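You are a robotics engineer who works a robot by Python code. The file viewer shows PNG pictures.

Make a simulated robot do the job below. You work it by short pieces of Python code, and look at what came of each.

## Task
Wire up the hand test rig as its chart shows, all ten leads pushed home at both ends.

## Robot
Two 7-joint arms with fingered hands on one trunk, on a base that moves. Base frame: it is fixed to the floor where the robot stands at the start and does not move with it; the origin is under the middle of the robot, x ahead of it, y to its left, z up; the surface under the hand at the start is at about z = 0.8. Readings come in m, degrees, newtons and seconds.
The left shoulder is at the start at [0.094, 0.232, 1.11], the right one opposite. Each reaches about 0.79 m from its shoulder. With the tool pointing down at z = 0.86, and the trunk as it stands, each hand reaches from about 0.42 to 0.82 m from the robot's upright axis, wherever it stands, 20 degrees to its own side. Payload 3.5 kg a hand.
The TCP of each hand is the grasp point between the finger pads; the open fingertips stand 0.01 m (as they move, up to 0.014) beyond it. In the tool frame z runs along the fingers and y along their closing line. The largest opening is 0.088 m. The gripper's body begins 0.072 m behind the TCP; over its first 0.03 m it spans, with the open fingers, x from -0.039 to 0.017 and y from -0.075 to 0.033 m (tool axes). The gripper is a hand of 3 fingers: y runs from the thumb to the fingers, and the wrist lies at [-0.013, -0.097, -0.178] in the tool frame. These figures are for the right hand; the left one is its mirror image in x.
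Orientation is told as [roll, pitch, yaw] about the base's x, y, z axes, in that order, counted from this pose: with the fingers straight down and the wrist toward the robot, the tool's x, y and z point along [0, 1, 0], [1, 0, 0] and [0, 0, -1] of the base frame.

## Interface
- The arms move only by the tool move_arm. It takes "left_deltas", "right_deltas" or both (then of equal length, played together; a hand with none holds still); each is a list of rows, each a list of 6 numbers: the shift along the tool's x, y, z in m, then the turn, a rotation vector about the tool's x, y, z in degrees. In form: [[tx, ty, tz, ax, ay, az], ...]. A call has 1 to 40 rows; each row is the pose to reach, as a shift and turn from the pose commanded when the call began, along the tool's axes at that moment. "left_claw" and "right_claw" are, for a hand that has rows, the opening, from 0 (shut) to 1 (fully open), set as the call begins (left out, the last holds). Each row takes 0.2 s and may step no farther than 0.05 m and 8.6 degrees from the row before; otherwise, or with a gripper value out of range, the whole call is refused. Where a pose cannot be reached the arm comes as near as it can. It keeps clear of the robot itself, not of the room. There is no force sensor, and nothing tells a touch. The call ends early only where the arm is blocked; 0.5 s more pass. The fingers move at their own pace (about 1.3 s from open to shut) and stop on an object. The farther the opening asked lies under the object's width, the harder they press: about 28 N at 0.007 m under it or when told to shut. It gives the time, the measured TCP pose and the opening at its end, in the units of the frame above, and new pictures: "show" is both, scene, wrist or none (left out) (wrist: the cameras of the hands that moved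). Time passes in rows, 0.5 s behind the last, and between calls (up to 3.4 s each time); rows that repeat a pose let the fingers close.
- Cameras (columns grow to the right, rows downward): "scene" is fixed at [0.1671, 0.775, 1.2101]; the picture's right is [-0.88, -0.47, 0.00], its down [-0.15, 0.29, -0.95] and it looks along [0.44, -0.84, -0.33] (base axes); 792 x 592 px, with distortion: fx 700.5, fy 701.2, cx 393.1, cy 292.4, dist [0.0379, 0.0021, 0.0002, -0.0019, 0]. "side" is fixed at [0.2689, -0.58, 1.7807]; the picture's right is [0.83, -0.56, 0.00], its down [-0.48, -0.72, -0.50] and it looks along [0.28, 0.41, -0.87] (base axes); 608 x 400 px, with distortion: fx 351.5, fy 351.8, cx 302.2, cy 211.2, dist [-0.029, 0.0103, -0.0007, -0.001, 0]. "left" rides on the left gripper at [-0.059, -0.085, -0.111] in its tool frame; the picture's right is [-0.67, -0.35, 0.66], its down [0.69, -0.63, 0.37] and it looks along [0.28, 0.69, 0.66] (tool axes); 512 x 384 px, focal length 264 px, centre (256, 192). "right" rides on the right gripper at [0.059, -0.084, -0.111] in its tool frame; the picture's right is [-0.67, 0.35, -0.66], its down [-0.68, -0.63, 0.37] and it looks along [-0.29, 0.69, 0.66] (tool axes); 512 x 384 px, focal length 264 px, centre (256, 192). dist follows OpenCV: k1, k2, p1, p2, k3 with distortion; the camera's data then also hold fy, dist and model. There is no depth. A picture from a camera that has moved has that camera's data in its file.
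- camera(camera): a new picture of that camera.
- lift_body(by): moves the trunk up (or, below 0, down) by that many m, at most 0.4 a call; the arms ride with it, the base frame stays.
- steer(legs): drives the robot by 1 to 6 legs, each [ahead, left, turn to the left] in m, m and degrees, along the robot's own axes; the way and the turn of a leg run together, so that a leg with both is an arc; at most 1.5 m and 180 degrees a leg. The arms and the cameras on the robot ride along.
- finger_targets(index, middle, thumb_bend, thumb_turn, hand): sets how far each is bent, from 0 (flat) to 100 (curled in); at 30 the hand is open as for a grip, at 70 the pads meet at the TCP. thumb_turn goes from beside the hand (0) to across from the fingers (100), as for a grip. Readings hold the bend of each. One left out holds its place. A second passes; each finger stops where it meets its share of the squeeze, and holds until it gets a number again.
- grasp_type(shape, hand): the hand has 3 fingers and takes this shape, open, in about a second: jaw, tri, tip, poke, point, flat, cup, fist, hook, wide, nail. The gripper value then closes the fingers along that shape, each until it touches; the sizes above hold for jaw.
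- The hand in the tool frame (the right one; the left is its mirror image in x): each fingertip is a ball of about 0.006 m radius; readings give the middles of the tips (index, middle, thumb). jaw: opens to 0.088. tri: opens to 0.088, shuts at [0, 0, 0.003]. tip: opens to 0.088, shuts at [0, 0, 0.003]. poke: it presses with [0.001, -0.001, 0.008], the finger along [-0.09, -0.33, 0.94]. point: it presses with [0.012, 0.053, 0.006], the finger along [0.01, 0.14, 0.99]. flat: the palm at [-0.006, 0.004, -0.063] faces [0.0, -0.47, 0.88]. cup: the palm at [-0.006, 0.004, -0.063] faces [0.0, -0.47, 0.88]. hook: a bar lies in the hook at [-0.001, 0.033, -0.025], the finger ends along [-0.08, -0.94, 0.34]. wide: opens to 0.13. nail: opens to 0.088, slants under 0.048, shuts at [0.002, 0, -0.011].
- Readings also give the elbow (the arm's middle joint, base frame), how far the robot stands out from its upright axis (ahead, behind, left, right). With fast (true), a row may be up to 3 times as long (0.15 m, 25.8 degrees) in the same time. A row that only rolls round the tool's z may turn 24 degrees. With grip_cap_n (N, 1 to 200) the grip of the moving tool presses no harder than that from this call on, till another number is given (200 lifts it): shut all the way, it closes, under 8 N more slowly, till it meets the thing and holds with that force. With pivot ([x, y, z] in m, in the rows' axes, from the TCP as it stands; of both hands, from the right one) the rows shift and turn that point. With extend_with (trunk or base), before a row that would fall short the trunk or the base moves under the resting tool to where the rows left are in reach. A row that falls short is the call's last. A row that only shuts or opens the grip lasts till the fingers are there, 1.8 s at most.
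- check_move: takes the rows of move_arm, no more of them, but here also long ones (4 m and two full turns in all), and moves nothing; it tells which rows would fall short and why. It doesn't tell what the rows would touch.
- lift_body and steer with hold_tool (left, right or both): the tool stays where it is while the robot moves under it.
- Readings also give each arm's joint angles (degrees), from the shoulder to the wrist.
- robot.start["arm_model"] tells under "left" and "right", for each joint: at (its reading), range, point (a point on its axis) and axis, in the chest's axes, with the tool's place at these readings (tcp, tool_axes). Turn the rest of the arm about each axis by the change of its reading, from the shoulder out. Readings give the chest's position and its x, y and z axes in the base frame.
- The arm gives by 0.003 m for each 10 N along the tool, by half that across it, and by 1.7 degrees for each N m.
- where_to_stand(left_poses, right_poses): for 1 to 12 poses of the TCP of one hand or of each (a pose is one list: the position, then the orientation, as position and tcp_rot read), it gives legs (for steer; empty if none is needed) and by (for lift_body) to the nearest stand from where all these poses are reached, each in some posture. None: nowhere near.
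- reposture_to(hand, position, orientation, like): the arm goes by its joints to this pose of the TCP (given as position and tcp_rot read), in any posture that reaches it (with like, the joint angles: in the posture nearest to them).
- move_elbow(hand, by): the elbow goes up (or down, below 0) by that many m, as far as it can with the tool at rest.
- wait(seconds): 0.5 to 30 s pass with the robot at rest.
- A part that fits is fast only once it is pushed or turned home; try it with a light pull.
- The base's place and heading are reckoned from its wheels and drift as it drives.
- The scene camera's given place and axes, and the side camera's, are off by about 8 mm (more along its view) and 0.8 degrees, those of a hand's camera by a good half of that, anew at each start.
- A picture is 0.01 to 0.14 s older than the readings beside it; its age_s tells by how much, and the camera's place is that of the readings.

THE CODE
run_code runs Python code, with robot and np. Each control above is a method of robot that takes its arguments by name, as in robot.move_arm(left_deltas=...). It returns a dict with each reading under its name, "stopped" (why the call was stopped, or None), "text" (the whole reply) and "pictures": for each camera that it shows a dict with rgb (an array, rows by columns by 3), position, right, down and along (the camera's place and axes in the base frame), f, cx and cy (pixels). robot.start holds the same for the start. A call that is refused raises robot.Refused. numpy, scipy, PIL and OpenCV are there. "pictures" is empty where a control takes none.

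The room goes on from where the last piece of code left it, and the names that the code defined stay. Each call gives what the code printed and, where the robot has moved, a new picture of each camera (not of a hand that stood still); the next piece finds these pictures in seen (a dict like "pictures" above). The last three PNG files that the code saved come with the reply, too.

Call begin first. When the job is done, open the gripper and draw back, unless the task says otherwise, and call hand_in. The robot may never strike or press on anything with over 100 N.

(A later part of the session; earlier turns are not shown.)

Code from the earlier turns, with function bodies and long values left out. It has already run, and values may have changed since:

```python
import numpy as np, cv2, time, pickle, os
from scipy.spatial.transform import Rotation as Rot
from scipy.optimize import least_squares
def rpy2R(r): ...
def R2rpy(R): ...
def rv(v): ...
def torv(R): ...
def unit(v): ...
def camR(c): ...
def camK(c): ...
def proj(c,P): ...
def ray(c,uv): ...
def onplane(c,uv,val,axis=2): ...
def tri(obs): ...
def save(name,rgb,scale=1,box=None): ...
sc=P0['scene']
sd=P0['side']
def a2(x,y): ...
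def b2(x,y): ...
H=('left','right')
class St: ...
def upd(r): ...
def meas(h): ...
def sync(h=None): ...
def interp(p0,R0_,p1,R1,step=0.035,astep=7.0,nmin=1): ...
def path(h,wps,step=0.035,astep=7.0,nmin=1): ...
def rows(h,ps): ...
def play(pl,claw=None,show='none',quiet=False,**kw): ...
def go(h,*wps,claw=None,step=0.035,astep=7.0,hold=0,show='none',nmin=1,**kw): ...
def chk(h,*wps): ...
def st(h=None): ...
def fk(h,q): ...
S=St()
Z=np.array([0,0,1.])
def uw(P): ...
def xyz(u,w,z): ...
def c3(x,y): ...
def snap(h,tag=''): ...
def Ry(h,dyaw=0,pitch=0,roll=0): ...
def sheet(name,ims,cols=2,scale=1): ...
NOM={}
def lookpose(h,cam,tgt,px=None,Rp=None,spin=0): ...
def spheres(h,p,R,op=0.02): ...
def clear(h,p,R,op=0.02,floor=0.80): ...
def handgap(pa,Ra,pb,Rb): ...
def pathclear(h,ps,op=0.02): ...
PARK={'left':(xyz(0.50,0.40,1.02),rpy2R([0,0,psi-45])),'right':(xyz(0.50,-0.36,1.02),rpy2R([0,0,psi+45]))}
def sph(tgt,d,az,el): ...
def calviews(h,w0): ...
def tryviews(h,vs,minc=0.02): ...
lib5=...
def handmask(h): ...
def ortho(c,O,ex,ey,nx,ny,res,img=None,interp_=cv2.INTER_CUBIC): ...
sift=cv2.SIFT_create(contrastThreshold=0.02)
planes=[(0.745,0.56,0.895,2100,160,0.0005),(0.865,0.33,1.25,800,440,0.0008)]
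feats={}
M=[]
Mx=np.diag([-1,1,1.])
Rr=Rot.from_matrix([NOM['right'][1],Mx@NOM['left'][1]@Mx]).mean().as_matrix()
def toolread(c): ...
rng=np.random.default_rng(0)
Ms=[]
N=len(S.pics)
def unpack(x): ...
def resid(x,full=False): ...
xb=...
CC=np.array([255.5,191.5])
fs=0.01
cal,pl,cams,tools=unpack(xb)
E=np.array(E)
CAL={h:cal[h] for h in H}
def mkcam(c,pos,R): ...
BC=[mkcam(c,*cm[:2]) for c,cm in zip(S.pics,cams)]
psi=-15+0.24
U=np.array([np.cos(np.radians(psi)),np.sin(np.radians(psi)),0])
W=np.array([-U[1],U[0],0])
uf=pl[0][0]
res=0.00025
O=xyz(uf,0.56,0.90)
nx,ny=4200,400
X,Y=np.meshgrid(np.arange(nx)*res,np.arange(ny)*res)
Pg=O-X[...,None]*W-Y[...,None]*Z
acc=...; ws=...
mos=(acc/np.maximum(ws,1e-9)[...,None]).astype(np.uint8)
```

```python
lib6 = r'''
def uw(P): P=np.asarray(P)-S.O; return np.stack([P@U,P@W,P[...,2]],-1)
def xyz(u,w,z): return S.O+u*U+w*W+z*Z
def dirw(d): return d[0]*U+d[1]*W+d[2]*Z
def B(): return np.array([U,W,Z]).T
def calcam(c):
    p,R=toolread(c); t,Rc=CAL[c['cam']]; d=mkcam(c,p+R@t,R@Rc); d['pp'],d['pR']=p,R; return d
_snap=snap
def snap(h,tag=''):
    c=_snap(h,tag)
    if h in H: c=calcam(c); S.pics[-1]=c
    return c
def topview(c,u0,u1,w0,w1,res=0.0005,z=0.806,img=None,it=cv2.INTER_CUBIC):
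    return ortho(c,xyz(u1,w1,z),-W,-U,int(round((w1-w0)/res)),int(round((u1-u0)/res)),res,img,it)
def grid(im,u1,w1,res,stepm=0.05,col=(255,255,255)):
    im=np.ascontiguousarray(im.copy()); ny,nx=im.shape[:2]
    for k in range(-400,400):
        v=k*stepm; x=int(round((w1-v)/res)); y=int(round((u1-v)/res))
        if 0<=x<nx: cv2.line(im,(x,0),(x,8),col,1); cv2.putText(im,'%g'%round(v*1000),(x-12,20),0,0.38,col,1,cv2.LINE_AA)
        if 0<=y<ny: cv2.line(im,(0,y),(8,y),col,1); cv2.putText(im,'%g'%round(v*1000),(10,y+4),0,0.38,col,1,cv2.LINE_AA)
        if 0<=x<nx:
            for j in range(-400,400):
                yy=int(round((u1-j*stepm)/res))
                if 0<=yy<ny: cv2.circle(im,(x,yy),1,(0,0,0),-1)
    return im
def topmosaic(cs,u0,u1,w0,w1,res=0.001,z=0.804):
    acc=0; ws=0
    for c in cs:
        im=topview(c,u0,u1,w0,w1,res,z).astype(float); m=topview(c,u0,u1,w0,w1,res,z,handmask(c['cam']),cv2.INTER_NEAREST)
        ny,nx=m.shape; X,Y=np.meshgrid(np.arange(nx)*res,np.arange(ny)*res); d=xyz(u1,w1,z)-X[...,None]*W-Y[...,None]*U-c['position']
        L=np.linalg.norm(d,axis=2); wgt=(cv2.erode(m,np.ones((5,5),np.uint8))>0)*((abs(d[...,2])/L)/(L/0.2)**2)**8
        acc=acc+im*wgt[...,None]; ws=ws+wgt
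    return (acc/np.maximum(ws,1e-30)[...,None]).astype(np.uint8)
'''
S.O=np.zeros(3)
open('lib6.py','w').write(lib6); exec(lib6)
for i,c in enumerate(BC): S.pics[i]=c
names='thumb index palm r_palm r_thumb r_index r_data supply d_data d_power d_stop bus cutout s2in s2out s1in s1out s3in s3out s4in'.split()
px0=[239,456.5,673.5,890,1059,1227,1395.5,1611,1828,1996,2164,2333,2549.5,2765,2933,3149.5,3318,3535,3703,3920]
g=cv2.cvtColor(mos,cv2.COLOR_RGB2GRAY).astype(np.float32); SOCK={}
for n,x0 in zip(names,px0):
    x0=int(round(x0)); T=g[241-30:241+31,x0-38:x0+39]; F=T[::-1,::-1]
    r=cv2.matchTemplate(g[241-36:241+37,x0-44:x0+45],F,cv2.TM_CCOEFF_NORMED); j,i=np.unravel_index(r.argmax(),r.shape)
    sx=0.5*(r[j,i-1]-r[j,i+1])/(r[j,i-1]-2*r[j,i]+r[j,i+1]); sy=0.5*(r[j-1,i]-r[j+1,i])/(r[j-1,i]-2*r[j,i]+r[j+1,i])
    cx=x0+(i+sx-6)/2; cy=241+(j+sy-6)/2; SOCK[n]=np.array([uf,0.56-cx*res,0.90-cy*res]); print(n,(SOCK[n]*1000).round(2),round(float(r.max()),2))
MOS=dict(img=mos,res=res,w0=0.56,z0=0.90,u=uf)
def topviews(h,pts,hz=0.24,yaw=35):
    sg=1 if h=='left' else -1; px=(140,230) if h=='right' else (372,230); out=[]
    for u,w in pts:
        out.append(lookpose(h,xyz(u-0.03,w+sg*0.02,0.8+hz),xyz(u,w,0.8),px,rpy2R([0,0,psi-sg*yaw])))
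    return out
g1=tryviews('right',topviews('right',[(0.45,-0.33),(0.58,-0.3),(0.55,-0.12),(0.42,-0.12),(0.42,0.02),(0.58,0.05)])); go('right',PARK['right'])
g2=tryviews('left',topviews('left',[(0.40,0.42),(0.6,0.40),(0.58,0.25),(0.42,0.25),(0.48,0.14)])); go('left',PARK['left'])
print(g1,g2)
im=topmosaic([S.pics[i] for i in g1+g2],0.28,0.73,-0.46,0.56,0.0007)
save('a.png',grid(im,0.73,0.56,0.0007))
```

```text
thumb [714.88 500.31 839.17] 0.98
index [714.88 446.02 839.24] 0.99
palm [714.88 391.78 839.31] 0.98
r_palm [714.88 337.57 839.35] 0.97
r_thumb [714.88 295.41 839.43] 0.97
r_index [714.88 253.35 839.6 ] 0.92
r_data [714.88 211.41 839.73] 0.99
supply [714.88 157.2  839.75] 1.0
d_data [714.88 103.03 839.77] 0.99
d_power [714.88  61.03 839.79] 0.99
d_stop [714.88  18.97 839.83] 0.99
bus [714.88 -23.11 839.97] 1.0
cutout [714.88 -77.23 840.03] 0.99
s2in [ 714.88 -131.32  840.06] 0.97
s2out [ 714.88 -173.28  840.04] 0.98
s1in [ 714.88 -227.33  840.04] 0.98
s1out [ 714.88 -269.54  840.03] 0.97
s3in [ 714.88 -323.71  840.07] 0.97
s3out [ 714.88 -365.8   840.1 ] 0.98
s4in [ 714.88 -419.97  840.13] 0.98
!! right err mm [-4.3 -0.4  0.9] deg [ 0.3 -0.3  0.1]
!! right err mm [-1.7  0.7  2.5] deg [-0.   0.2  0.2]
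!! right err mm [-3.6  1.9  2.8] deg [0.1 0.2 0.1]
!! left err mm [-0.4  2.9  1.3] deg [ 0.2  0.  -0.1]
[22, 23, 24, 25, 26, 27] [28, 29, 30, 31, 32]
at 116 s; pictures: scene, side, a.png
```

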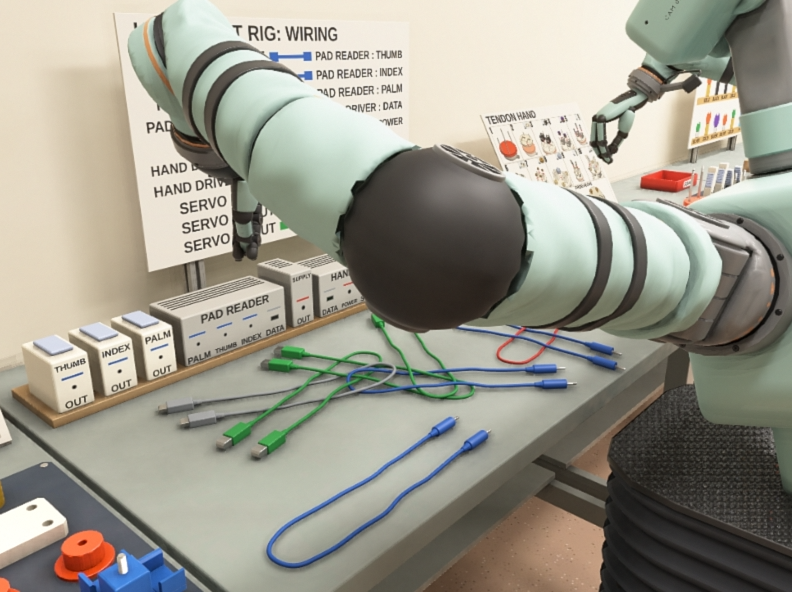

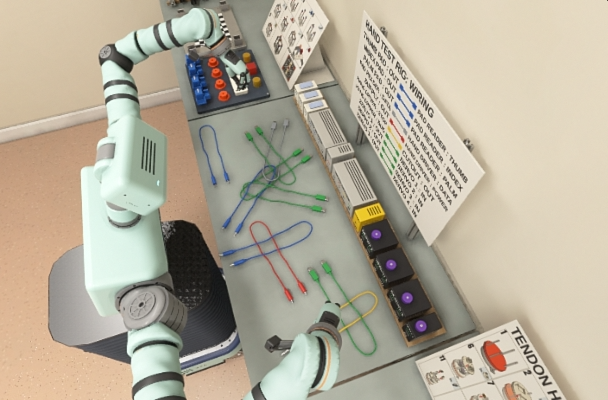

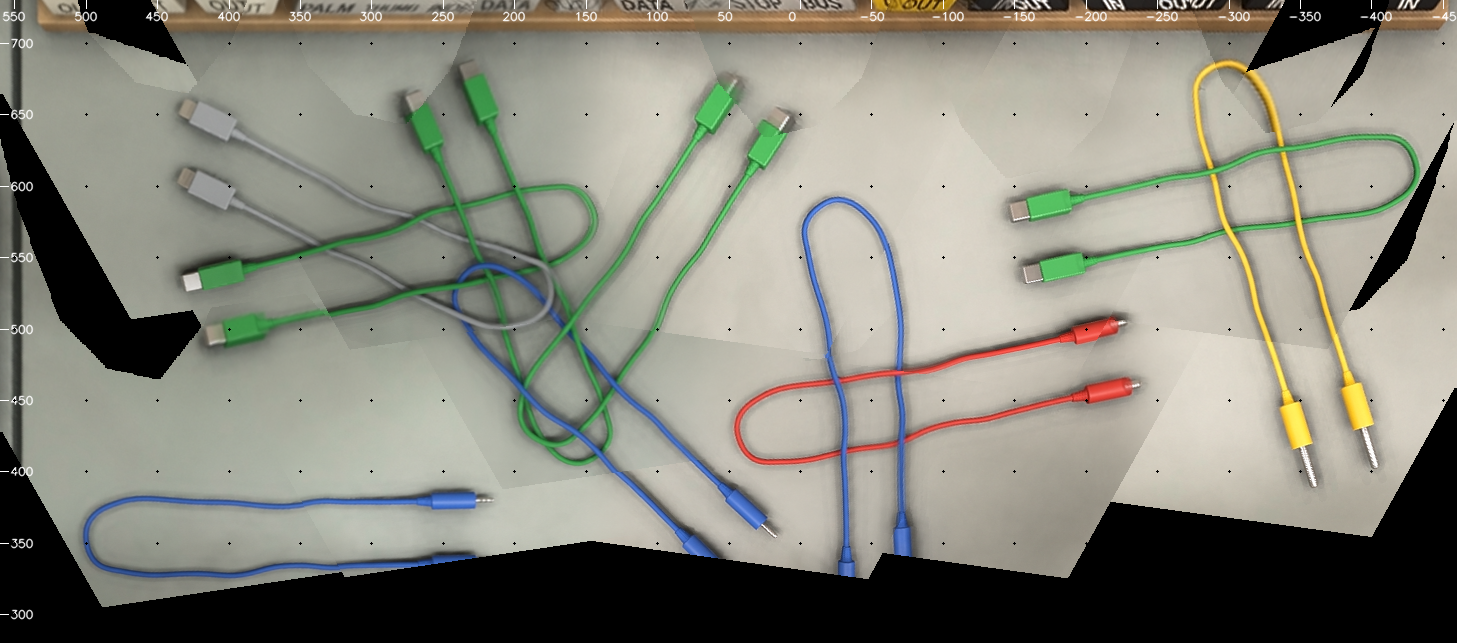

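```python
def best(u,w,cs):
    P=xyz(u,w,0.804); sc_=[]
    for c in cs:
        x,y=proj(c,P)[0]
        ok=20<x<492 and 20<y<364 and handmask(c['cam'])[int(y),int(x)]>0
        d=P-c['position']; L=np.linalg.norm(d); sc_.append(ok*abs(d[2])/L**3)
    return cs[int(np.argmax(sc_))]
cs=[S.pics[i] for i in g1+g2]
ims=[grid(topview(S.pics[i],0.39,0.63,0.10,0.36,0.0004),0.63,0.36,0.0004) for i in (30,32)]
ims+=[grid(topview(best(0.6,-0.31,cs),0.46,0.70,-0.44,-0.18,0.0004),0.70,-0.18,0.0004),grid(topview(best(0.44,-0.05,cs),0.33,0.57,-0.24,0.02,0.0004),0.57,0.02,0.0004)]
sheet('a.png',ims,2)
```

```text
at 116 s; pictures: a.png
```

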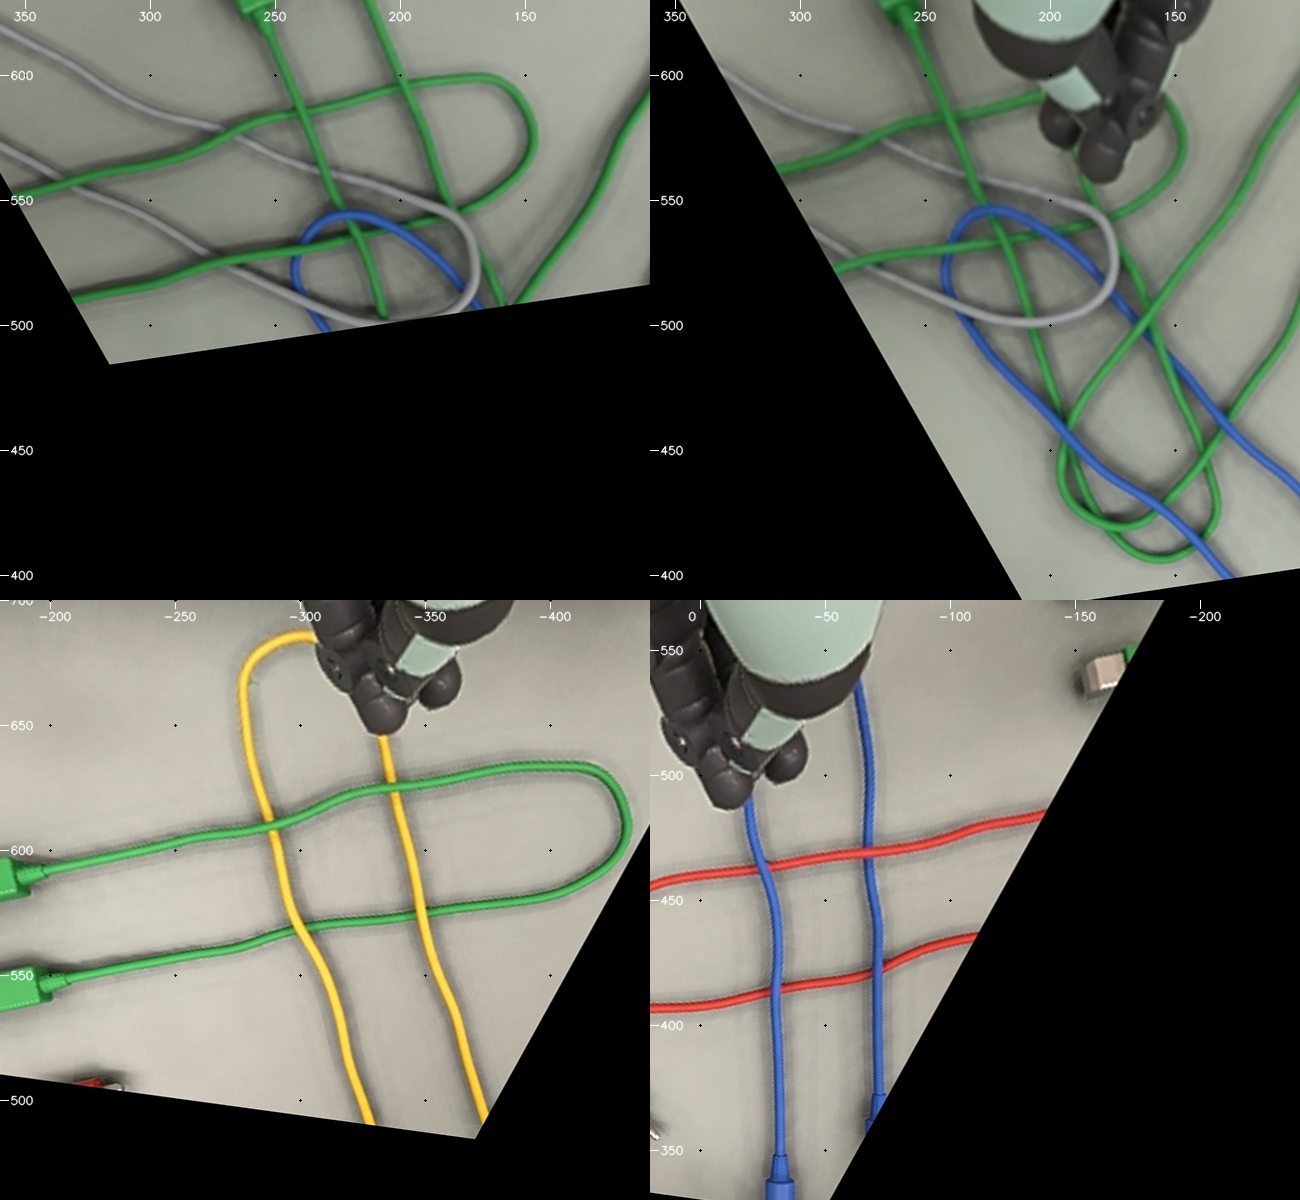

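```python
def crop(c,P,half=40,scale=6):
    x,y=proj(c,P)[0]; Mx_=np.array([[scale,0,-(x-half)*scale],[0,scale,-(y-half)*scale]],float)
    return cv2.warpAffine(np.asarray(c['rgb']),Mx_,(2*half*scale,2*half*scale),flags=cv2.INTER_CUBIC),Mx_
def closeviews(h,P,specs):
    out=[]
    for d,az,el in specs:
        px=(130,200) if h=='right' else (382,200)
        out.append(lookpose(h,sph(P,d,az,el),P,px,rpy2R([0,0,psi+(35 if h=='right' else -35)])))
    return out
TG={'green':xyz(0.565,-0.175,0.806),'red':xyz(0.478,-0.21,0.806),'yellow':xyz(0.43,-0.37,0.806)}
G={}
for k,P in TG.items():
    G[k]=tryviews('right',closeviews('right',P,[(0.17,-30,80),(0.19,-60,50)] if k=='yellow' else [(0.17,-30,80),(0.19,-10,48)]),0.015)
go('right',PARK['right']); print(G)
sheet('a.png',[crop(S.pics[i],TG[k],64,3)[0] for k in G for i in G[k]],4)
```

```text
skip [0.036 0.149 0.269] 0.572 right hand would fall short: row 2 (row 2: joint 4 at its end (1 is at the shoulder); short by 0.008 m and 5.0
{'green': [33, 34], 'red': [35], 'yellow': [36, 37]}
at 136 s; pictures: scene, side, a.png
```

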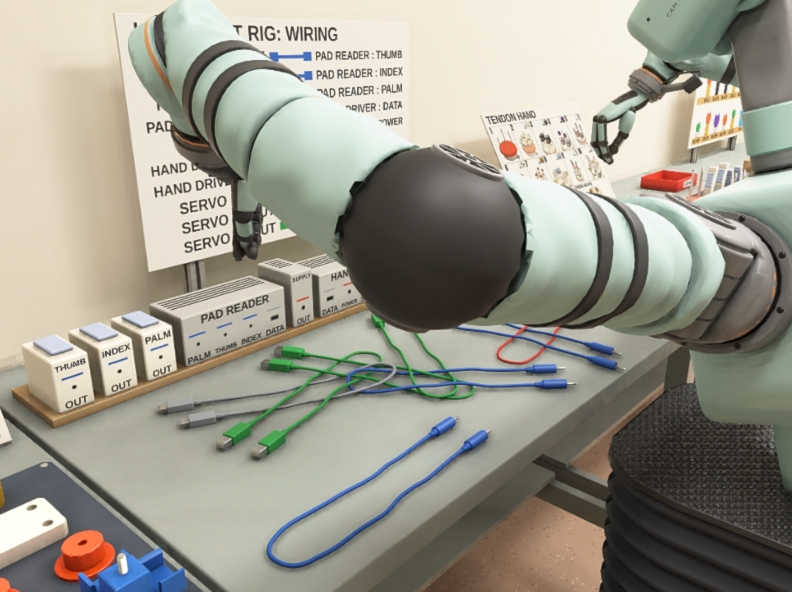

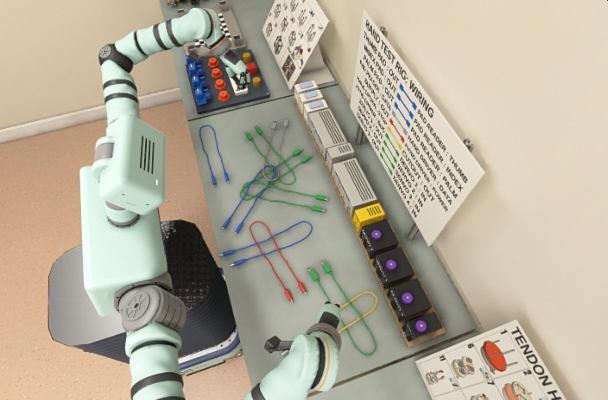

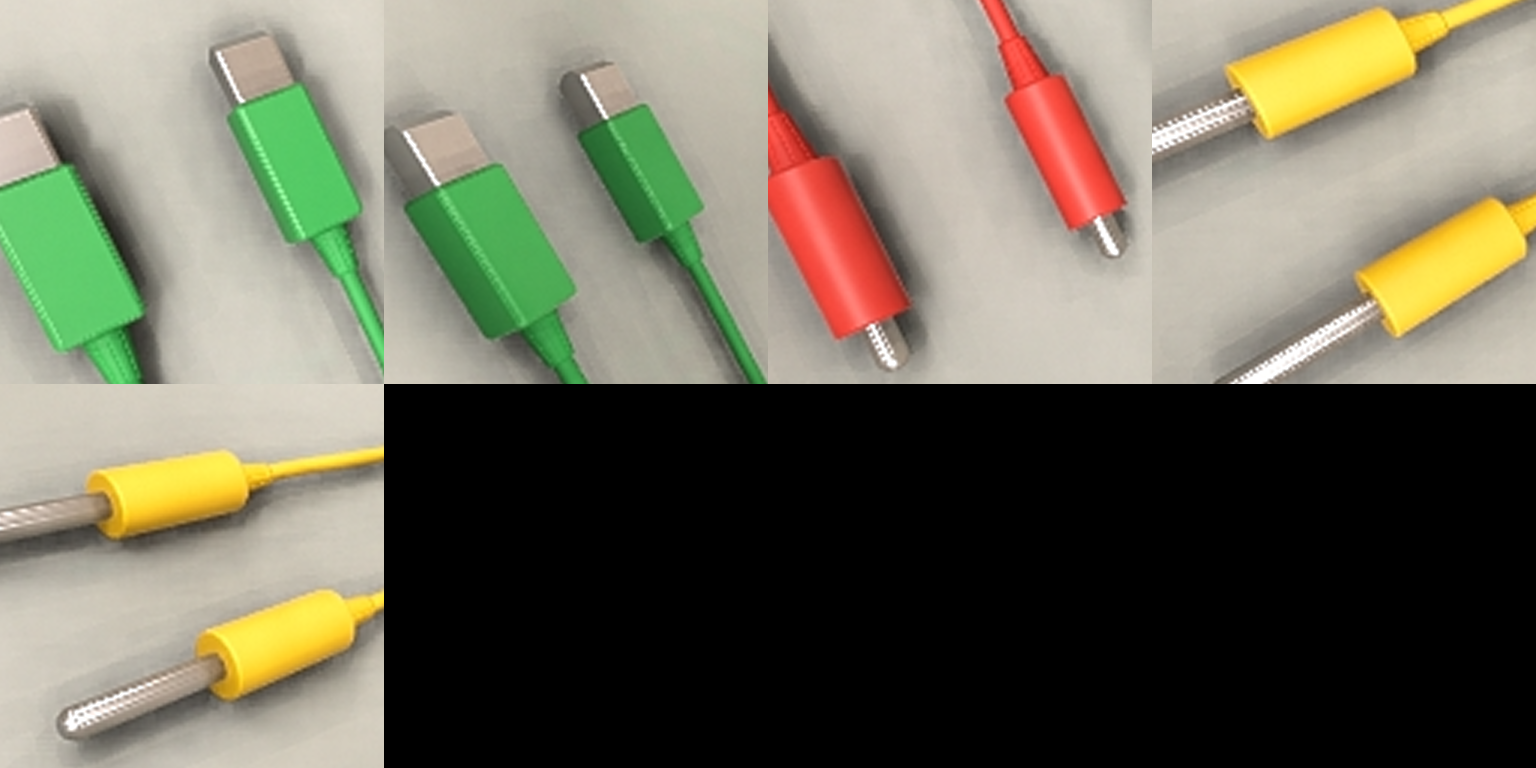

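```python
lib7 = r'''
from scipy.ndimage import map_coordinates
# dims mm: body L,W,H ; tip L,W,H
DIM=globals().get('DIM') or {'green':[30,17,13,13,12,8.],'grey':[30,17,9,12,12,4.5],'blue':[30,12,12,14,3.5,3.5],'red':[30,13,13,10,5.5,5.5],'yellow':[30,15,15,30,6.35,6.35]}
ROUND={'green':0,'grey':0,'blue':1,'red':1,'yellow':1}
_a=np.arange(24)*np.pi/12
def ring(x,w,h,rnd,b=0.6):
    if rnd: return np.c_[np.full(24,x),np.cos(_a)*w/2,np.sin(_a)*w/2]
    return np.array([[x,sy*(w/2-bb),sz*(h/2-(b-bb))] for sy in(-1,1) for sz in(-1,1) for bb in(0,b)])
def parts(kind,d=None):
    L,Wd,Hh,l,w,hh=DIM[kind] if d is None else d; r=ROUND[kind]
    body=np.vstack([ring(0,Wd-1,Hh-1,r),ring(-.5,Wd,Hh,r),ring(-L+.5,Wd,Hh,r),ring(-L,Wd-1,Hh-1,r)])
    c=min(1.5,hh*0.3); tip=np.vstack([ring(0,w,hh,r,0.4),ring(l-1.5*c,w,hh,r,0.4),ring(l,w-2*c,hh-2*c,r,0.4)])
    boot=np.vstack([ring(-L,7.6,7.6,1),ring(-L-10,5.2,5.2,1)])
    return [body/1000,tip/1000,boot/1000]
def chroma(kind,rgb):
    r,g,b=[rgb[...,i].astype(np.float32) for i in range(3)]; s=r+g+b+30
    if kind=='green': return (2*g-r-b)/s>0.25
    if kind=='blue': return (2*b-r-g)/s>0.22
    if kind=='red': return (2*r-g-b)/s>0.4
    if kind=='yellow': return ((r+g-2*b)/s>0.42)&(g>0.62*r)
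    if kind=='grey': return ((b-g)/s>0.0)&(s>230)
def PR(az,el=0,roll=0):
    return B()@rv([0,0,az])@rv([0,-el,0])@rv([roll,0,0])
def PA(R):
    e=Rot.from_matrix(B().T@R).as_euler('xyz',degrees=True); return np.array([e[2],-e[1],e[0]])
def hulls(c,kind,p,R,d=None):
    out=[]
    for V in parts(kind,d):
        uv=proj(c,p+V@R.T); ix=cv2.convexHull(uv.astype(np.float32),returnPoints=False).ravel(); out.append((ix,uv[ix]))
    return out
def fingercaps(h,p,R,tips):
    out=[]
    for k,t in enumerate(tips):
        d=unit([0,0.62,-0.78]) if k<2 else unit([0,-0.45,-0.89])
        for s_,r in ((0,0.0066),(0.004,0.0068),(0.008,0.007),(0.012,0.0075),(0.017,0.008),(0.023,0.009),(0.03,0.011)):
            out.append((p+R@(np.asarray(t)+d*s_),r))
    return out
def samples(c,kind,p,R,d,rng_,occ,use):
    Hs=hulls(c,kind,p,R,d); Vs=parts(kind,d); img=np.asarray(c['rgb']).astype(np.float32); out=[]
    for k,(ix,uv) in enumerate(Hs):
        if k not in use: continue
        cen=uv.mean(0); I=[];J=[];T=[];Nn=[]; carry=0.5
        for a in range(len(ix)):
            b=(a+1)%len(ix); e=uv[b]-uv[a]; L=np.linalg.norm(e)
            if L<1e-6: continue
            n=np.array([e[1],-e[0]])/L; n*=np.sign(n@(uv[a]-cen))
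            while carry<L: I.append(ix[a]);J.append(ix[b]);T.append(carry/L);Nn.append(n); carry+=1.0
            carry-=L
        I,J,T,Nn=map(np.array,(I,J,T,Nn)); Pl=Vs[k][I]*(1-T[:,None])+Vs[k][J]*T[:,None]; Pw=p+Pl@R.T; q=proj(c,Pw)
        ok=(q[:,0]>5)&(q[:,0]<img.shape[1]-6)&(q[:,1]>5)&(q[:,1]<img.shape[0]-6)
        for k2,(ix2,uv2) in enumerate(Hs):
            if k2!=k: ok&=np.array([cv2.pointPolygonTest(uv2.astype(np.float32),tuple(map(float,x)),True)<-1.5 for x in q])
        if k==2: ok&=Pl[:,0]>Vs[2][:,0].min()+0.001
        if occ and occ.get('uface'): ok&=uw(Pw)[:,0]<S.uface-0.001
        if occ:
            dv=Pw-c['position']; Ld=np.linalg.norm(dv,axis=1); dv/=Ld[:,None]
            for C,r in occ.get('balls',[]):
                t=dv@(C-c['position']); dist=np.linalg.norm(c['position']+dv*t[:,None]-C,axis=1)
                ok&=~((dist<r+0.0006)&(t<Ld+0.004))
        ts=np.linspace(-rng_,rng_,int(rng_*8)+1); pts=q[:,None]+Nn[:,None]*ts[None,:,None]
        prof=np.stack([map_coordinates(img[...,ch],[pts[...,1],pts[...,0]],order=1,mode='nearest') for ch in range(3)],-1)
        if k!=1 and kind!='grey':
            wv={'green':[-.5,1,-.5],'blue':[-.5,-.5,1],'red':[1,-.5,-.5],'yellow':[.5,.5,-1]}[kind]
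            f=prof@np.array(wv); g=-(f[:,4:]-f[:,:-4]); thr=9
            ok&=chroma(kind,prof[:,:int(rng_*4)+1]).any(1)
        else:
            g=np.linalg.norm(prof[:,4:]-prof[:,:-4],axis=2); thr=14
        tg=ts[2:-2]; j=(g*np.exp(-0.5*(tg/(rng_*0.8))**2)).argmax(1); ar=np.arange(len(j)); gm=g[ar,j]
        wg=np.maximum(g-0.5*gm[:,None],0)*(abs(tg[None]-tg[j][:,None])<1.3); off=(wg*tg).sum(1)/np.maximum(wg.sum(1),1e-6)
        ok&=(gm>thr)&(j>0)&(j<len(tg)-1)
        if ok.any(): out.append((k,I[ok],J[ok],T[ok],Nn[ok],q[ok]+Nn[ok]*off[ok,None]))
    return out
def fitplug(kind,cs,p,R,sp=(5,5,5),sr=(10,10,10),occ=None,dims=False,sview=0.3,use=(0,1,2),rngs=(5,4,3,2.5,2.5),wt=(1,0.4,0.4),onz=None):
    # sp: prior sigma mm in u,w,z ; sr: prior sigma deg about plug x,y,z
    p0,R0_=p.copy(),R.copy(); d0=np.array(DIM[kind],float); n=len(cs); x=np.zeros(12+3*n)
    sr=np.array(sr,float)
    if ROUND[kind]: sr[0]=0.01
    def un(x):
        d=d0+x[6:12]; Rn=R0_@rv(x[3:6]); mid=np.array([-0.015,0,0])
        return p0+R0_@mid+B()@x[:3]/1000-Rn@mid,Rn,d
    for rg in rngs:
        pp,RR,d=un(x); Sm=[samples(c,kind,pp+x[12+3*i:15+3*i]/1000,RR,d,rg,occ[i] if isinstance(occ,list) else occ,use) for i,c in enumerate(cs)]
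        def f(x,raw=False):
            pp,RR,d=un(x); Vs=parts(kind,d); e=[np.zeros(0)]; ww=[np.zeros(0)]
            for i,c in enumerate(cs):
                for k,I,J,T,Nn,tg in Sm[i]:
                    q=proj(c,pp+x[12+3*i:15+3*i]/1000+(Vs[k][I]*(1-T[:,None])+Vs[k][J]*T[:,None])@RR.T); e.append(((q-tg)*Nn).sum(1)); ww.append(np.full(len(I),wt[k]))
            e=np.concatenate(e); ww=np.concatenate(ww)
            if raw: return e
            sc_=max(0.35,(rg-2)*0.6); e=np.sign(e)*np.sqrt(np.log1p((e/sc_)**2))*sc_
            return np.r_[e*ww/0.7,x[:3]/np.array(sp),x[3:6]/sr,x[6:12]/(2 if dims else 1e-3),x[12:]/sview]
        sol=least_squares(f,x,method='lm',max_nfev=400); x=sol.x
    pp,RR,d=un(x); e=f(x,True); sd=np.sqrt(np.diag(np.linalg.pinv(sol.jac.T@sol.jac)))
    return dict(kind=kind,p=pp,R=RR,d=d,n=len(e),med=float(np.median(abs(e))) if len(e) else 9,sd=sd[:6],voff=x[12:].reshape(-1,3),Sm=Sm)
def coarse(kind,c,p,R,rad=25):
    m=chroma(kind,np.asarray(c['rgb'])).astype(np.float32); Hs=hulls(c,kind,p,R); T=np.zeros(m.shape,np.uint8)
    for k in (0,2): cv2.fillConvexPoly(T,np.round(Hs[k][1]*8).astype(np.int32),1,shift=3)
    D=cv2.dilate(T,np.ones((7,7),np.uint8)); K=T*1.6-D*0.6; ys,xs=np.nonzero(D)
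    if len(ys)==0: return np.zeros(2),0
    y0,y1,x0,x1=ys.min(),ys.max()+1,xs.min(),xs.max()+1; mp=np.pad(m,rad)
    r=cv2.matchTemplate(mp[y0:y1+2*rad,x0:x1+2*rad],K[y0:y1,x0:x1].astype(np.float32),cv2.TM_CCORR); j,i=np.unravel_index(r.argmax(),r.shape)
    return np.array([i-rad,j-rad],float),float(r.max()/T.sum())
def crop(c,P,half=40,scale=6,up=None):
    x,y=proj(c,P)[0]; A=np.eye(2)
    if up is not None:
        v=unit(proj(c,P+up*0.005)[0]-[x,y]); A=np.array([[-v[1],v[0]],[-v[0],-v[1]]])
    A=A*scale; M_=np.c_[A,half*scale-A@[x,y]]
    return cv2.warpAffine(np.asarray(c['rgb']),M_,(int(2*half*scale),int(2*half*scale)),flags=cv2.INTER_CUBIC),M_
def poly(im,M_,uv,col,closed=True):
    cv2.polylines(im,[np.round((uv@M_[:,:2].T+M_[:,2])*8).astype(np.int32)],closed,col,1,cv2.LINE_AA,shift=3)
def overlay(c,F,half=45,scale=4,up=None,sock=None,cen=None):
    im,M_=crop(c,F['p']-F['R'][:,0]*0.006 if cen is None else cen,half,scale,up)
    for ix,uv in hulls(c,F['kind'],F['p'],F['R'],F.get('d')): poly(im,M_,uv,(255,0,255))
    if sock is not None:
        d=DIM[F['kind']]; V=ring(0,d[4]+1,d[5]+1,ROUND[F['kind']],0.01)/1000; uv=proj(c,xyz(*sock)+V@B().T)
        poly(im,M_,uv[cv2.convexHull(uv.astype(np.float32),returnPoints=False).ravel()],(0,255,255))
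    return im
def show(F): return 'front %s ang %s n %d med %.2f sd %s'%((uw(F['p'])*1000).round(1),PA(F['R']).round(1),F['n'],F['med'],F['sd'].round(1))
def visible(c,P,m=25):
    x,y=proj(c,P)[0]
    return (P-c['position'])@c['along']>0.05 and m<x<512-m and m<y<384-m and handmask(c['cam'])[int(y),int(x)]>0
'''
open('lib7.py','w').write(lib7); exec(lib7)
PL0={'gD1':('green',584,-162,100),'gD2':('green',540,-172,100),'r1':('red',504,-221,-80),'r2':('red',459,-230,-80),'y1':('yellow',418,-350,-168),'y2':('yellow',432,-394,-168),
 'b1a':('blue',380,228,-90),'b2a':('blue',364,27,-135),'gy1':('grey',653,425,65),'gy2':('grey',604,426,65),'gA1':('green',535,420,100),'gA2':('green',498,405,100),'gB1':('green',655,268,22),'gB2':('green',673,229,22),'gC1':('green',668,51,-33),'gC2':('green',642,15,-33)}
ims=[]; FF={}
for n,(kind,u,w,az) in PL0.items():
    p=xyz(u/1000,w/1000,0.8+DIM[kind][2]/2000); R=PR(az)
    cs=[c for c in S.pics if visible(c,p) and visible(c,p-R[:,0]*0.035) and np.linalg.norm(c['position']-p)<0.3]
    cs=sorted(cs,key=lambda c:np.linalg.norm(c['position']-p))[:5]
    F=fitplug(kind,cs,p,R,sr=(1,3,10),sview=0.8,dims=len(cs)>1,rngs=(6,5,4,3,2.5,2.5)); FF[n]=F
    print(n,len(cs),show(F),F['d'].round(1))
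    G_=dict(F); G_['p']=F['p']+F['voff'][0]/1000; ims.append(overlay(cs[0],G_,50,3))
sheet('a.png',ims,4)
```

```text
gD1 5 front [ 582.9 -159.6  805.9] ang [102.3  -0.3   0.1] n 711 med 0.09 sd [0.5 0.5 0.9 0.9 0.6 0.3] [28.8 14.1 11.5 12.2 11.5  8.8]
gD2 5 front [ 539.9 -169.   805.8] ang [102.2  -0.   -1. ] n 862 med 0.10 sd [0.4 0.5 0.9 0.6 0.4 0.2] [28.5 14.6 11.  12.4 11.2  9.4]
r1 2 front [ 502.3 -220.6  807.2] ang [-77.4   0.1  -0. ] n 263 med 0.07 sd [0.8 0.8 1.9 0.  1.9 0.6] [29.5 12.3 13.   9.   2.7  5.5]
r2 4 front [ 459.3 -229.7  806.1] ang [-78.4  -0.3   0. ] n 474 med 0.12 sd [0.4 0.5 0.8 0.  0.7 0.2] [29.6 12.4 13.   8.6  3.3  5.5]
y1 3 front [ 417.2 -350.9  807. ] ang [-162.6    0.8   -0. ] n 726 med 0.12 sd [0.5 0.6 1.3 0.  0.5 0.2] [30.  14.6 15.  29.8  3.   6.4]
y2 3 front [ 430.3 -393.2  806.8] ang [-162.9    0.4   -0. ] n 688 med 0.08 sd [0.5 0.5 1.3 0.  0.5 0.1] [29.9 14.6 15.  29.8  3.2  6.4]
b1a 1 front [379.6 226.4 794.2] ang [-88.8  -0.7   0. ] n 138 med 0.24 sd [0.8 0.9 2.1 0.  2.8 0.4] [30.  12.  12.  14.   3.5  3.5]
b2a 1 front [362.7  27.9 795.4] ang [-133.    -1.4    0. ] n 152 med 0.14 sd [0.8 0.8 1.9 0.  2.5 0.5] [30.  12.  12.  14.   3.5  3.5]
gy1 2 front [652.7 425.  804.2] ang [64.4  0.9  0.2] n 203 med 0.13 sd [1.2 1.  2.  1.  2.  0.8] [30.6 15.   5.8 12.  11.7  4.3]
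gy2 1 front [604.6 424.6 790.7] ang [64.2  0.3 -0.9] n 138 med 0.20 sd [0.8 0.8 2.1 0.9 2.6 0.5] [30.  17.   9.  12.  12.   4.5]
gA1 1 front [535.6 420.  801. ] ang [103.2  -0.2   0.1] n 121 med 0.84 sd [0.9 0.8 2.3 1.  2.9 0.7] [30. 17. 13. 13. 12.  8.]
gA2 1 front [497.3 404.5 804.4] ang [103.5   0.8  -0.1] n 66 med 0.76 sd [2.3 1.4 4.2 1.  2.8 1.7] [30. 17. 13. 13. 12.  8.]
gB1 2 front [652.  268.9 806.1] ang [23.1 -1.9 -0. ] n 244 med 0.08 sd [1.  0.7 1.2 0.8 0.9 0.3] [28.9 14.6 10.5 12.2 11.9  8.1]
gB2 5 front [671.8 230.  806.7] ang [21.4 -0.7 -1.2] n 535 med 0.15 sd [1.  0.5 0.9 0.6 0.7 0.2] [28.4 13.8 11.5 12.8 11.8  7.8]
gC1 5 front [665.2  52.  805.8] ang [-33.3  -0.1   0.1] n 661 med 0.09 sd [0.8 0.5 1.  0.7 0.5 0.2] [28.8 14.5 11.4 13.4 12.   7.9]
gC2 1 front [651.7   7.7 780.2] ang [-33.4   0.5   0.2] n 154 med 0.16 sd [0.9 0.9 1.4 0.8 2.4 0.4] [30. 17. 13. 13. 12.  8.]
at 136 s; pictures: a.png
```

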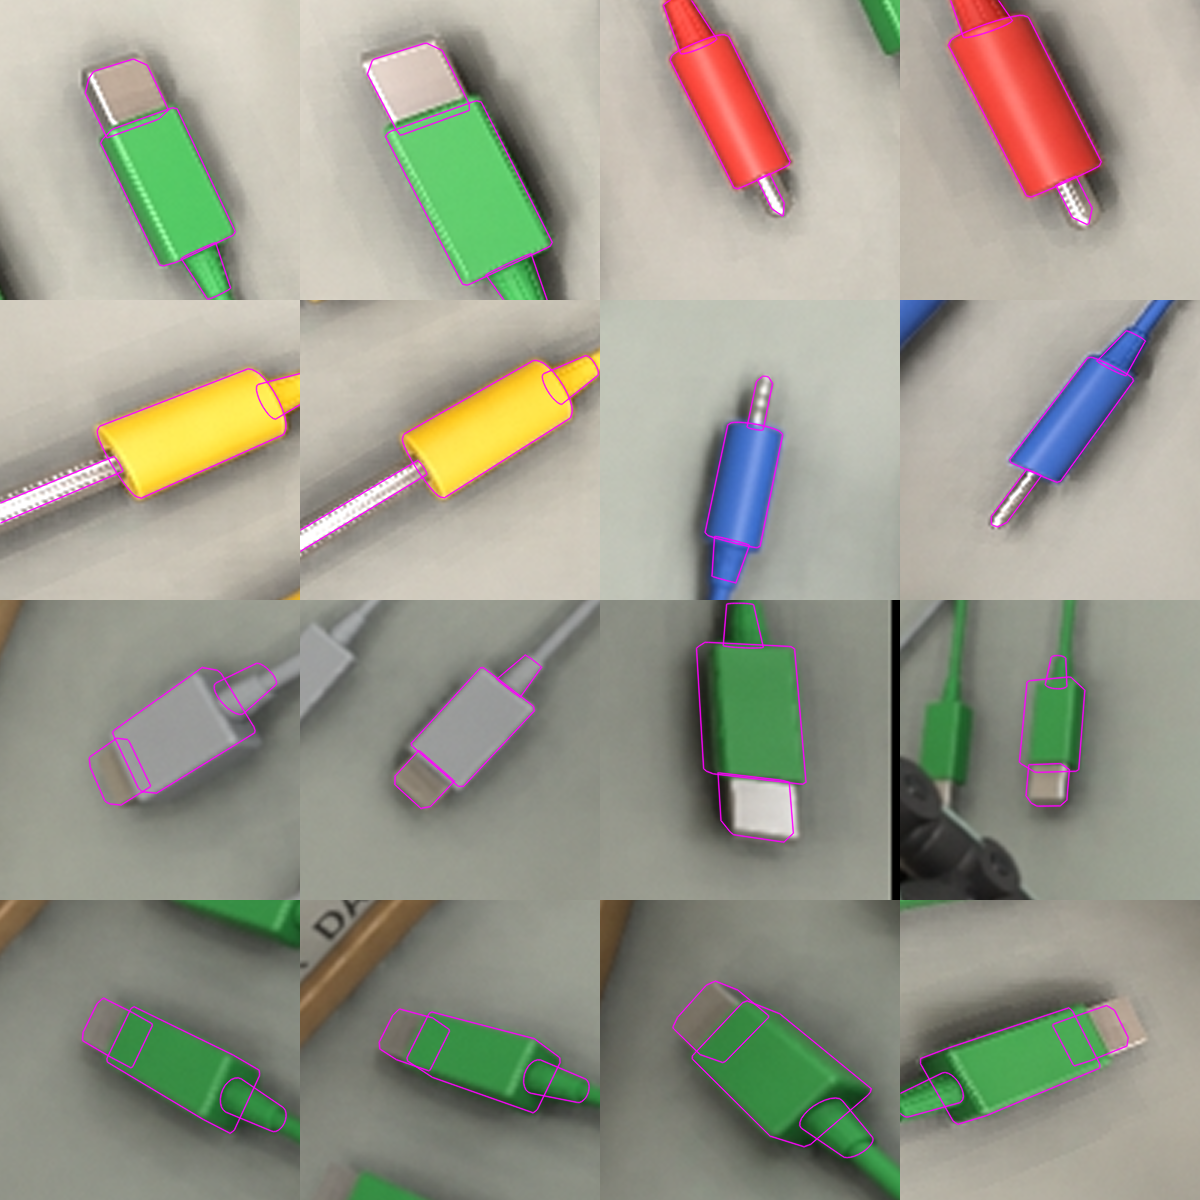

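```python
DIM.update({'green':[29,14.5,11.5,13,11.8,8.3],'red':[29.6,12.5,12.5,9.5,5.5,5.5],'yellow':[30,14.6,14.6,30,6.35,6.35],'blue':[29,11.4,11.4,14,3.5,3.5],'grey':[29,15.5,8,12,12,4.5]})
lib8 = r'''
FACES=[(165,325,97),(380,540,97),(595,755,97),(812,1475,85),(1533,1693,15),(1750,2415,84),(2470,2630,84),(2685,3013,94),(3072,3400,94),(3457,3785,94),(3840,3998,94)]
def mkpatches():
    g=cv2.cvtColor(MOS['img'],cv2.COLOR_RGB2GRAY).astype(np.float32); g=cv2.resize(g,None,fx=.5,fy=.5,interpolation=cv2.INTER_AREA)
    m=np.zeros(g.shape,np.uint8)
    for a,b,t in FACES: m[t//2+11:345//2-10,a//2+11:b//2-10]=255
    e=cv2.cornerMinEigenVal(g/255,19,3); e[m==0]=0; P=[]
    while True:
        j,i=np.unravel_index(e.argmax(),e.shape)
        if e[j,i]<2.5e-4: break
        P.append((i,j)); e[max(0,j-11):j+12,max(0,i-11):i+12]=0
    MOS['g']=g; MOS['P']=np.array(P); MOS['m']=m
def mosP(x,y): return S.O+MOS['u']*U+(MOS['w0']-0.000125-np.asarray(x)[...,None]*0.0005)*W+(MOS['z0']-0.000125-np.asarray(y)[...,None]*0.0005)*Z
def register(c,sp=1.2,sr=0.15,rads=(9,4),own=True):
    c0=c; g=MOS['g']; gray=cv2.cvtColor(np.asarray(c['rgb']),cv2.COLOR_RGB2GRAY).astype(np.float32); x=np.zeros(6); n=0; med=9; sd=np.ones(6)*9
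    mk=lambda x: mkcam(c0,c0['position']+B()@x[:3]/1000,rv(B()@x[3:])@camR(c0)) if c0['cam'] in H else None
    for rad in rads:
        O=mosP(-rad,-rad); nx,ny=g.shape[1]+2*rad,g.shape[0]+2*rad
        o=ortho(c,O,-W,-Z,nx,ny,0.0005,gray); Ps=[];Qs=[]
        for i,j in MOS['P']:
            P=mosP(i,j); d=P-c['position']; L=np.linalg.norm(d)
            if L>0.42 or (d@U/L)/L<0.9 or not visible(c,P,10): continue
            r=cv2.matchTemplate(o[j-11:j+12+2*rad,i-11:i+12+2*rad],g[j-11:j+12,i-11:i+12],cv2.TM_CCOEFF_NORMED); b,a=np.unravel_index(r.argmax(),r.shape)
            if r[b,a]<0.72 or min(a,b)==0 or max(a,b)==2*rad: continue
            sx=0.5*(r[b,a-1]-r[b,a+1])/(r[b,a-1]-2*r[b,a]+r[b,a+1]-1e-9); sy=0.5*(r[b-1,a]-r[b+1,a])/(r[b-1,a]-2*r[b,a]+r[b+1,a]-1e-9)
            Ps.append(P); Qs.append(proj(c,mosP(i+a+sx-rad,j+b+sy-rad))[0])
        n=len(Ps)
        if n<5: break
        Ps=np.array(Ps);Qs=np.array(Qs); spv=np.ones(3)*sp; srv=np.ones(3)*sr
        for sc_ in ((8,2,0.4) if rad>5 else (0.3,)):
            def f(x):
                e=(proj(mk(x),Ps)-Qs).ravel(); e=np.sign(e)*np.sqrt(np.log1p((e/sc_)**2))*sc_
                return np.r_[e/0.35,x[:3]/spv,x[3:]/srv]
            sol=least_squares(f,x,method='lm'); x=sol.x
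        c=mk(x); e=np.linalg.norm(proj(c,Ps)-Qs,axis=1); med=np.median(e); n=int((e<0.7).sum()); sd=np.sqrt(np.diag(np.linalg.pinv(sol.jac.T@sol.jac)))
    c=dict(c); c['reg']=dict(n=n,med=round(float(med),2),dx=x.round(2),sd=sd.round(2)); return c
def restand(cs,sp=(15,15,1.2),sr=(0.15,0.15,1.5),rads=(40,10,4)):
    global U,W,psi
    ys=[];ts=[];cen=[]
    for c in cs:
        d=register(c,sp,sr,rads); print('restand',d['reg'])
        if d['reg']['n']<10: continue
        ys.append(d['reg']['dx'][5]); cen.append((c['position'],uw(d['position'])))
    if not ys: print('NO REGISTRATION'); return False
    psi-=np.mean(ys); U=np.array([np.cos(np.radians(psi)),np.sin(np.radians(psi)),0]); W=np.array([-U[1],U[0],0])
    O=np.mean([p-q[0]*U-q[1]*W for p,q in cen],0); S.O=np.array([O[0],O[1],0]); return True
def chest(): return np.array(S.r['chest position']),np.array(S.r['chest axes']).T
def ik(h,p,R,q0=None,ch=None):
    cp,cR=ch or chest(); pt=cR.T@(p-cp); Rt=cR.T@R; m=robot.start['arm_model'][h]; lo,hi=np.array(m['range']).T
    q0=np.clip(S.r[h+'_joint angles'] if q0 is None else q0,lo+1,hi-1)
    def f(q):
        a,A,_=fk(h,q); return np.r_[(a-pt)*1000,torv(A@Rt.T)*3,(q-q0)*0.01]
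    sol=least_squares(f,q0,bounds=(lo+1,hi-1),max_nfev=40); a,A,pts=fk(h,sol.x)
    return sol.x,float(np.linalg.norm(sol.fun[:6])),[cp+cR@x for x in pts]
def basepose():
    x,y,t=S.r['robot x, y, heading']; return np.r_[uw(np.array([x,y,0.]))[:2],t-psi]
def moveto(u,w,dyaw=0):
    x,y,t=S.r['robot x, y, heading']; d=xyz(u,w,0)-[x,y,0]; a=np.radians(t); turn=psi+dyaw-t
    legs=[]
    l=[float(d[0]*np.cos(a)+d[1]*np.sin(a)),float(-d[0]*np.sin(a)+d[1]*np.cos(a)),0.]
    if np.hypot(l[0],l[1])>0.004: legs.append(l)
    if abs(turn)>0.7: legs.append([0,0,float(turn)])
    if not legs: return
    rel={h:(rv([0,0,-t])@(S.cmd[h][0]-[x,y,0]),rv([0,0,-t])@S.cmd[h][1]) for h in H}
    r=upd(robot.steer(legs=legs)); S.stand+=1
    if r['stopped']: print('STOPPED',r['text'][:400])
    upd(robot.wait(seconds=0.8)); sync(); print('base',basepose().round(3))
'''
open('lib8.py','w').write(lib8); exec(lib8); mkpatches(); print(len(MOS['P']))
t0=time.time()
for i in (0,1,9,13,20,23,27,29):
    print(i,register(calcam(S.pics[i]) if i>21 else S.pics[i])['reg'])
print(time.time()-t0)
for a,b in [((481,115),(517,320)),((532,243),(416,361))]: P,e=tri([(sc,a),(sd,b)]); print(uw(P),e)
print(uw(onplane(sc,(621,209),0.8)),uw(onplane(sd,(291,91),0.8)),uw(onplane(sd,(261,30),0.8)),uw(onplane(sd,(329,21),1.0)))
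print(basepose())
```

```text
624
0 {'n': 106, 'med': 0.04, 'dx': array([ 0.06, -0.08,  0.01,  0.01,  0.01,  0.02]), 'sd': array([0.27, 0.28, 0.34, 0.04, 0.1 , 0.06])}
1 {'n': 129, 'med': 0.05, 'dx': array([ 0.02, -0.43,  0.05,  0.05,  0.02,  0.09]), 'sd': array([0.25, 0.26, 0.31, 0.04, 0.1 , 0.06])}
9 {'n': 239, 'med': 0.07, 'dx': array([ 0.14,  0.02, -0.01,  0.01,  0.01, -0.01]), 'sd': array([0.19, 0.12, 0.28, 0.02, 0.08, 0.02])}
13 {'n': 138, 'med': 0.08, 'dx': array([ 0.09, -0.13,  0.09,  0.03,  0.03,  0.03]), 'sd': array([0.27, 0.22, 0.28, 0.04, 0.09, 0.05])}
20 {'n': 141, 'med': 0.1, 'dx': array([ 0.22, -0.14, -0.25,  0.04, -0.03,  0.03]), 'sd': array([0.27, 0.22, 0.29, 0.04, 0.09, 0.05])}
23 {'n': 3, 'med': 1.17, 'dx': array([ 0.57, -0.08, -0.  ,  0.  , -0.02,  0.03]), 'sd': array([0.53, 0.68, 0.53, 0.11, 0.13, 0.11])}
27 {'n': 0, 'med': 9.0, 'dx': array([0., 0., 0., 0., 0., 0.]), 'sd': array([9., 9., 9., 9., 9., 9.])}
29 {'n': 137, 'med': 0.14, 'dx': array([ 3.62,  1.57, -2.92,  0.46, -0.16, -0.36]), 'sd': array([0.3 , 0.24, 0.23, 0.04, 0.09, 0.03])}
5.108782052993774
[ 0.8689 -0.4828  1.0757] [3.5, 3.8]
[ 0.723  -0.4821  0.8202] [2.8, 2.3]
[ 0.7848 -1.0247  0.8   ] [0.7276 0.5736 0.8   ] [0.7226 1.001  0.8   ] [0.9134 0.6676 1.    ]
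[ 0.0333 -0.0016  0.26  ]
at 136 s; pictures: none, as the robot has not moved
```

```python
lib9 = r'''
def clear(h,p,R,op=0.02,floor=0.80):
    C,r=spheres(h,p,R,op); q=uw(C); u,w,z=q.T
    out=(w<-0.46+r)|(w>0.56-r)
    dt=z-np.where(((w<-0.53)|(w>0.58)),0.86,floor)-r
    db=np.hypot(np.maximum(S.uface-u,0),np.maximum(z-0.90,0))-r
    dc=np.where(out,((0.72+(z-0.8)*0.54)-u)*0.88-r,0.85-u-r)
    return round(float(dt.min()),3),round(float(db.min()),3),round(float(dc.min()),3)
def other(h): return 'left' if h=='right' else 'right'
def gap(h,pose,op=None):
    o=op or S.cmd[other(h)]
    return handgap(*pose,*o) if h=='left' else handgap(*o,*pose)
def sgo(h,*wps,minc=0.01,ming=0.02,hold=2,check=True,**kw):
    ps=path(h,wps,kw.get('step',0.035),kw.get('astep',7.0)); c=pathclear(h,ps); g=min(gap(h,q) for q in ps)
    if c.min()<minc or g<ming: raise RuntimeError('clearance %s gap %.3f'%(c,g))
    if check:
        t=chk(h,*wps)
        if 'every row' not in t: raise RuntimeError(t[:500])
    r=go(h,*wps,hold=hold,**kw)
    if r['stopped']: raise RuntimeError('stopped')
    return r
def look(h,reg=True,wait=0.5):
    if wait: upd(robot.wait(seconds=wait))
    c=snap(h)
    if reg:
        d=register(c)
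        if d['reg']['n']>=12: S.pics[-1]=d; c=d
        else: c['reg']=dict(n=0)
    return c
def parkpose(h,u=0.47,dw=0.33,z=1.02):
    b=basepose(); sg=1 if h=='left' else -1
    return xyz(b[0]+u,b[1]+sg*dw,z),rpy2R([0,0,psi-sg*50])
def savestate():
    pickle.dump(dict(CAL=CAL,NOM=NOM,SOCK=SOCK,MOS=MOS,DIM=DIM,psi=psi,O=S.O,cmd=S.cmd),open('state.pkl','wb'))
'''
open('lib9.py','w').write(lib9); exec(lib9); savestate()
play({h:path(h,[parkpose(h,0.5,0.28,1.03)]) for h in H})
moveto(0.035,-0.35)
vl=lookpose('left',xyz(0.50,-0.17,1.0),xyz(0.66,-0.2,0.83),(340,170)); vr=lookpose('right',xyz(0.50,-0.40,1.0),xyz(0.70,-0.34,0.84),(170,170))
sgo('left',vl); sgo('right',vr)
cl=look('left',False); cr=look('right',False)
restand([cl,cr]); print(psi,S.O,basepose())
for c in (cl,cr): print(register(c)['reg'])
st()
```

```text
base [ 0.038 -0.352  0.06 ]
!! left err mm [-2.9 -0.8  3.1] deg [-0.2  0.2 -0. ]
restand {'n': 231, 'med': 0.11, 'dx': array([2.06, 3.89, 0.02, 0.06, 0.01, 0.05]), 'sd': array([0.25, 0.16, 0.32, 0.02, 0.09, 0.02])}
restand {'n': 177, 'med': 0.07, 'dx': array([ 2.1 ,  3.35,  1.34,  0.04, -0.12,  0.24]), 'sd': array([0.33, 0.26, 0.39, 0.04, 0.09, 0.05])}
-14.905 [-0.0019 -0.0019  0.    ] [ 0.0407 -0.3492  0.205 ]
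{'n': 232, 'med': 0.12, 'dx': array([ 0.27,  0.25,  0.01,  0.07,  0.01, -0.09]), 'sd': array([0.24, 0.16, 0.32, 0.02, 0.08, 0.02])}
{'n': 177, 'med': 0.07, 'dx': array([-0.29, -0.22,  1.39,  0.03, -0.11,  0.08]), 'sd': array([0.32, 0.24, 0.38, 0.04, 0.09, 0.05])}
left [0.5622, -0.2831, 0.9061] [6.9, -5.7, -34.4] w 0.0 q [118.7, 83.9, -97.4, 119.7, 81.4, -59.2, 69.3] elb [0.3411, 0.0314, 1.1332]
right [0.4911, -0.5656, 0.9179] [-4.8, -14.8, 7.3] w 0.0001 q [122.8, 63.5, -97.0, 119.8, 67.8, -65.9, 98.2] elb [0.1971, -0.8118, 1.1472]
at 154 s; pictures: scene, right, left, side
```

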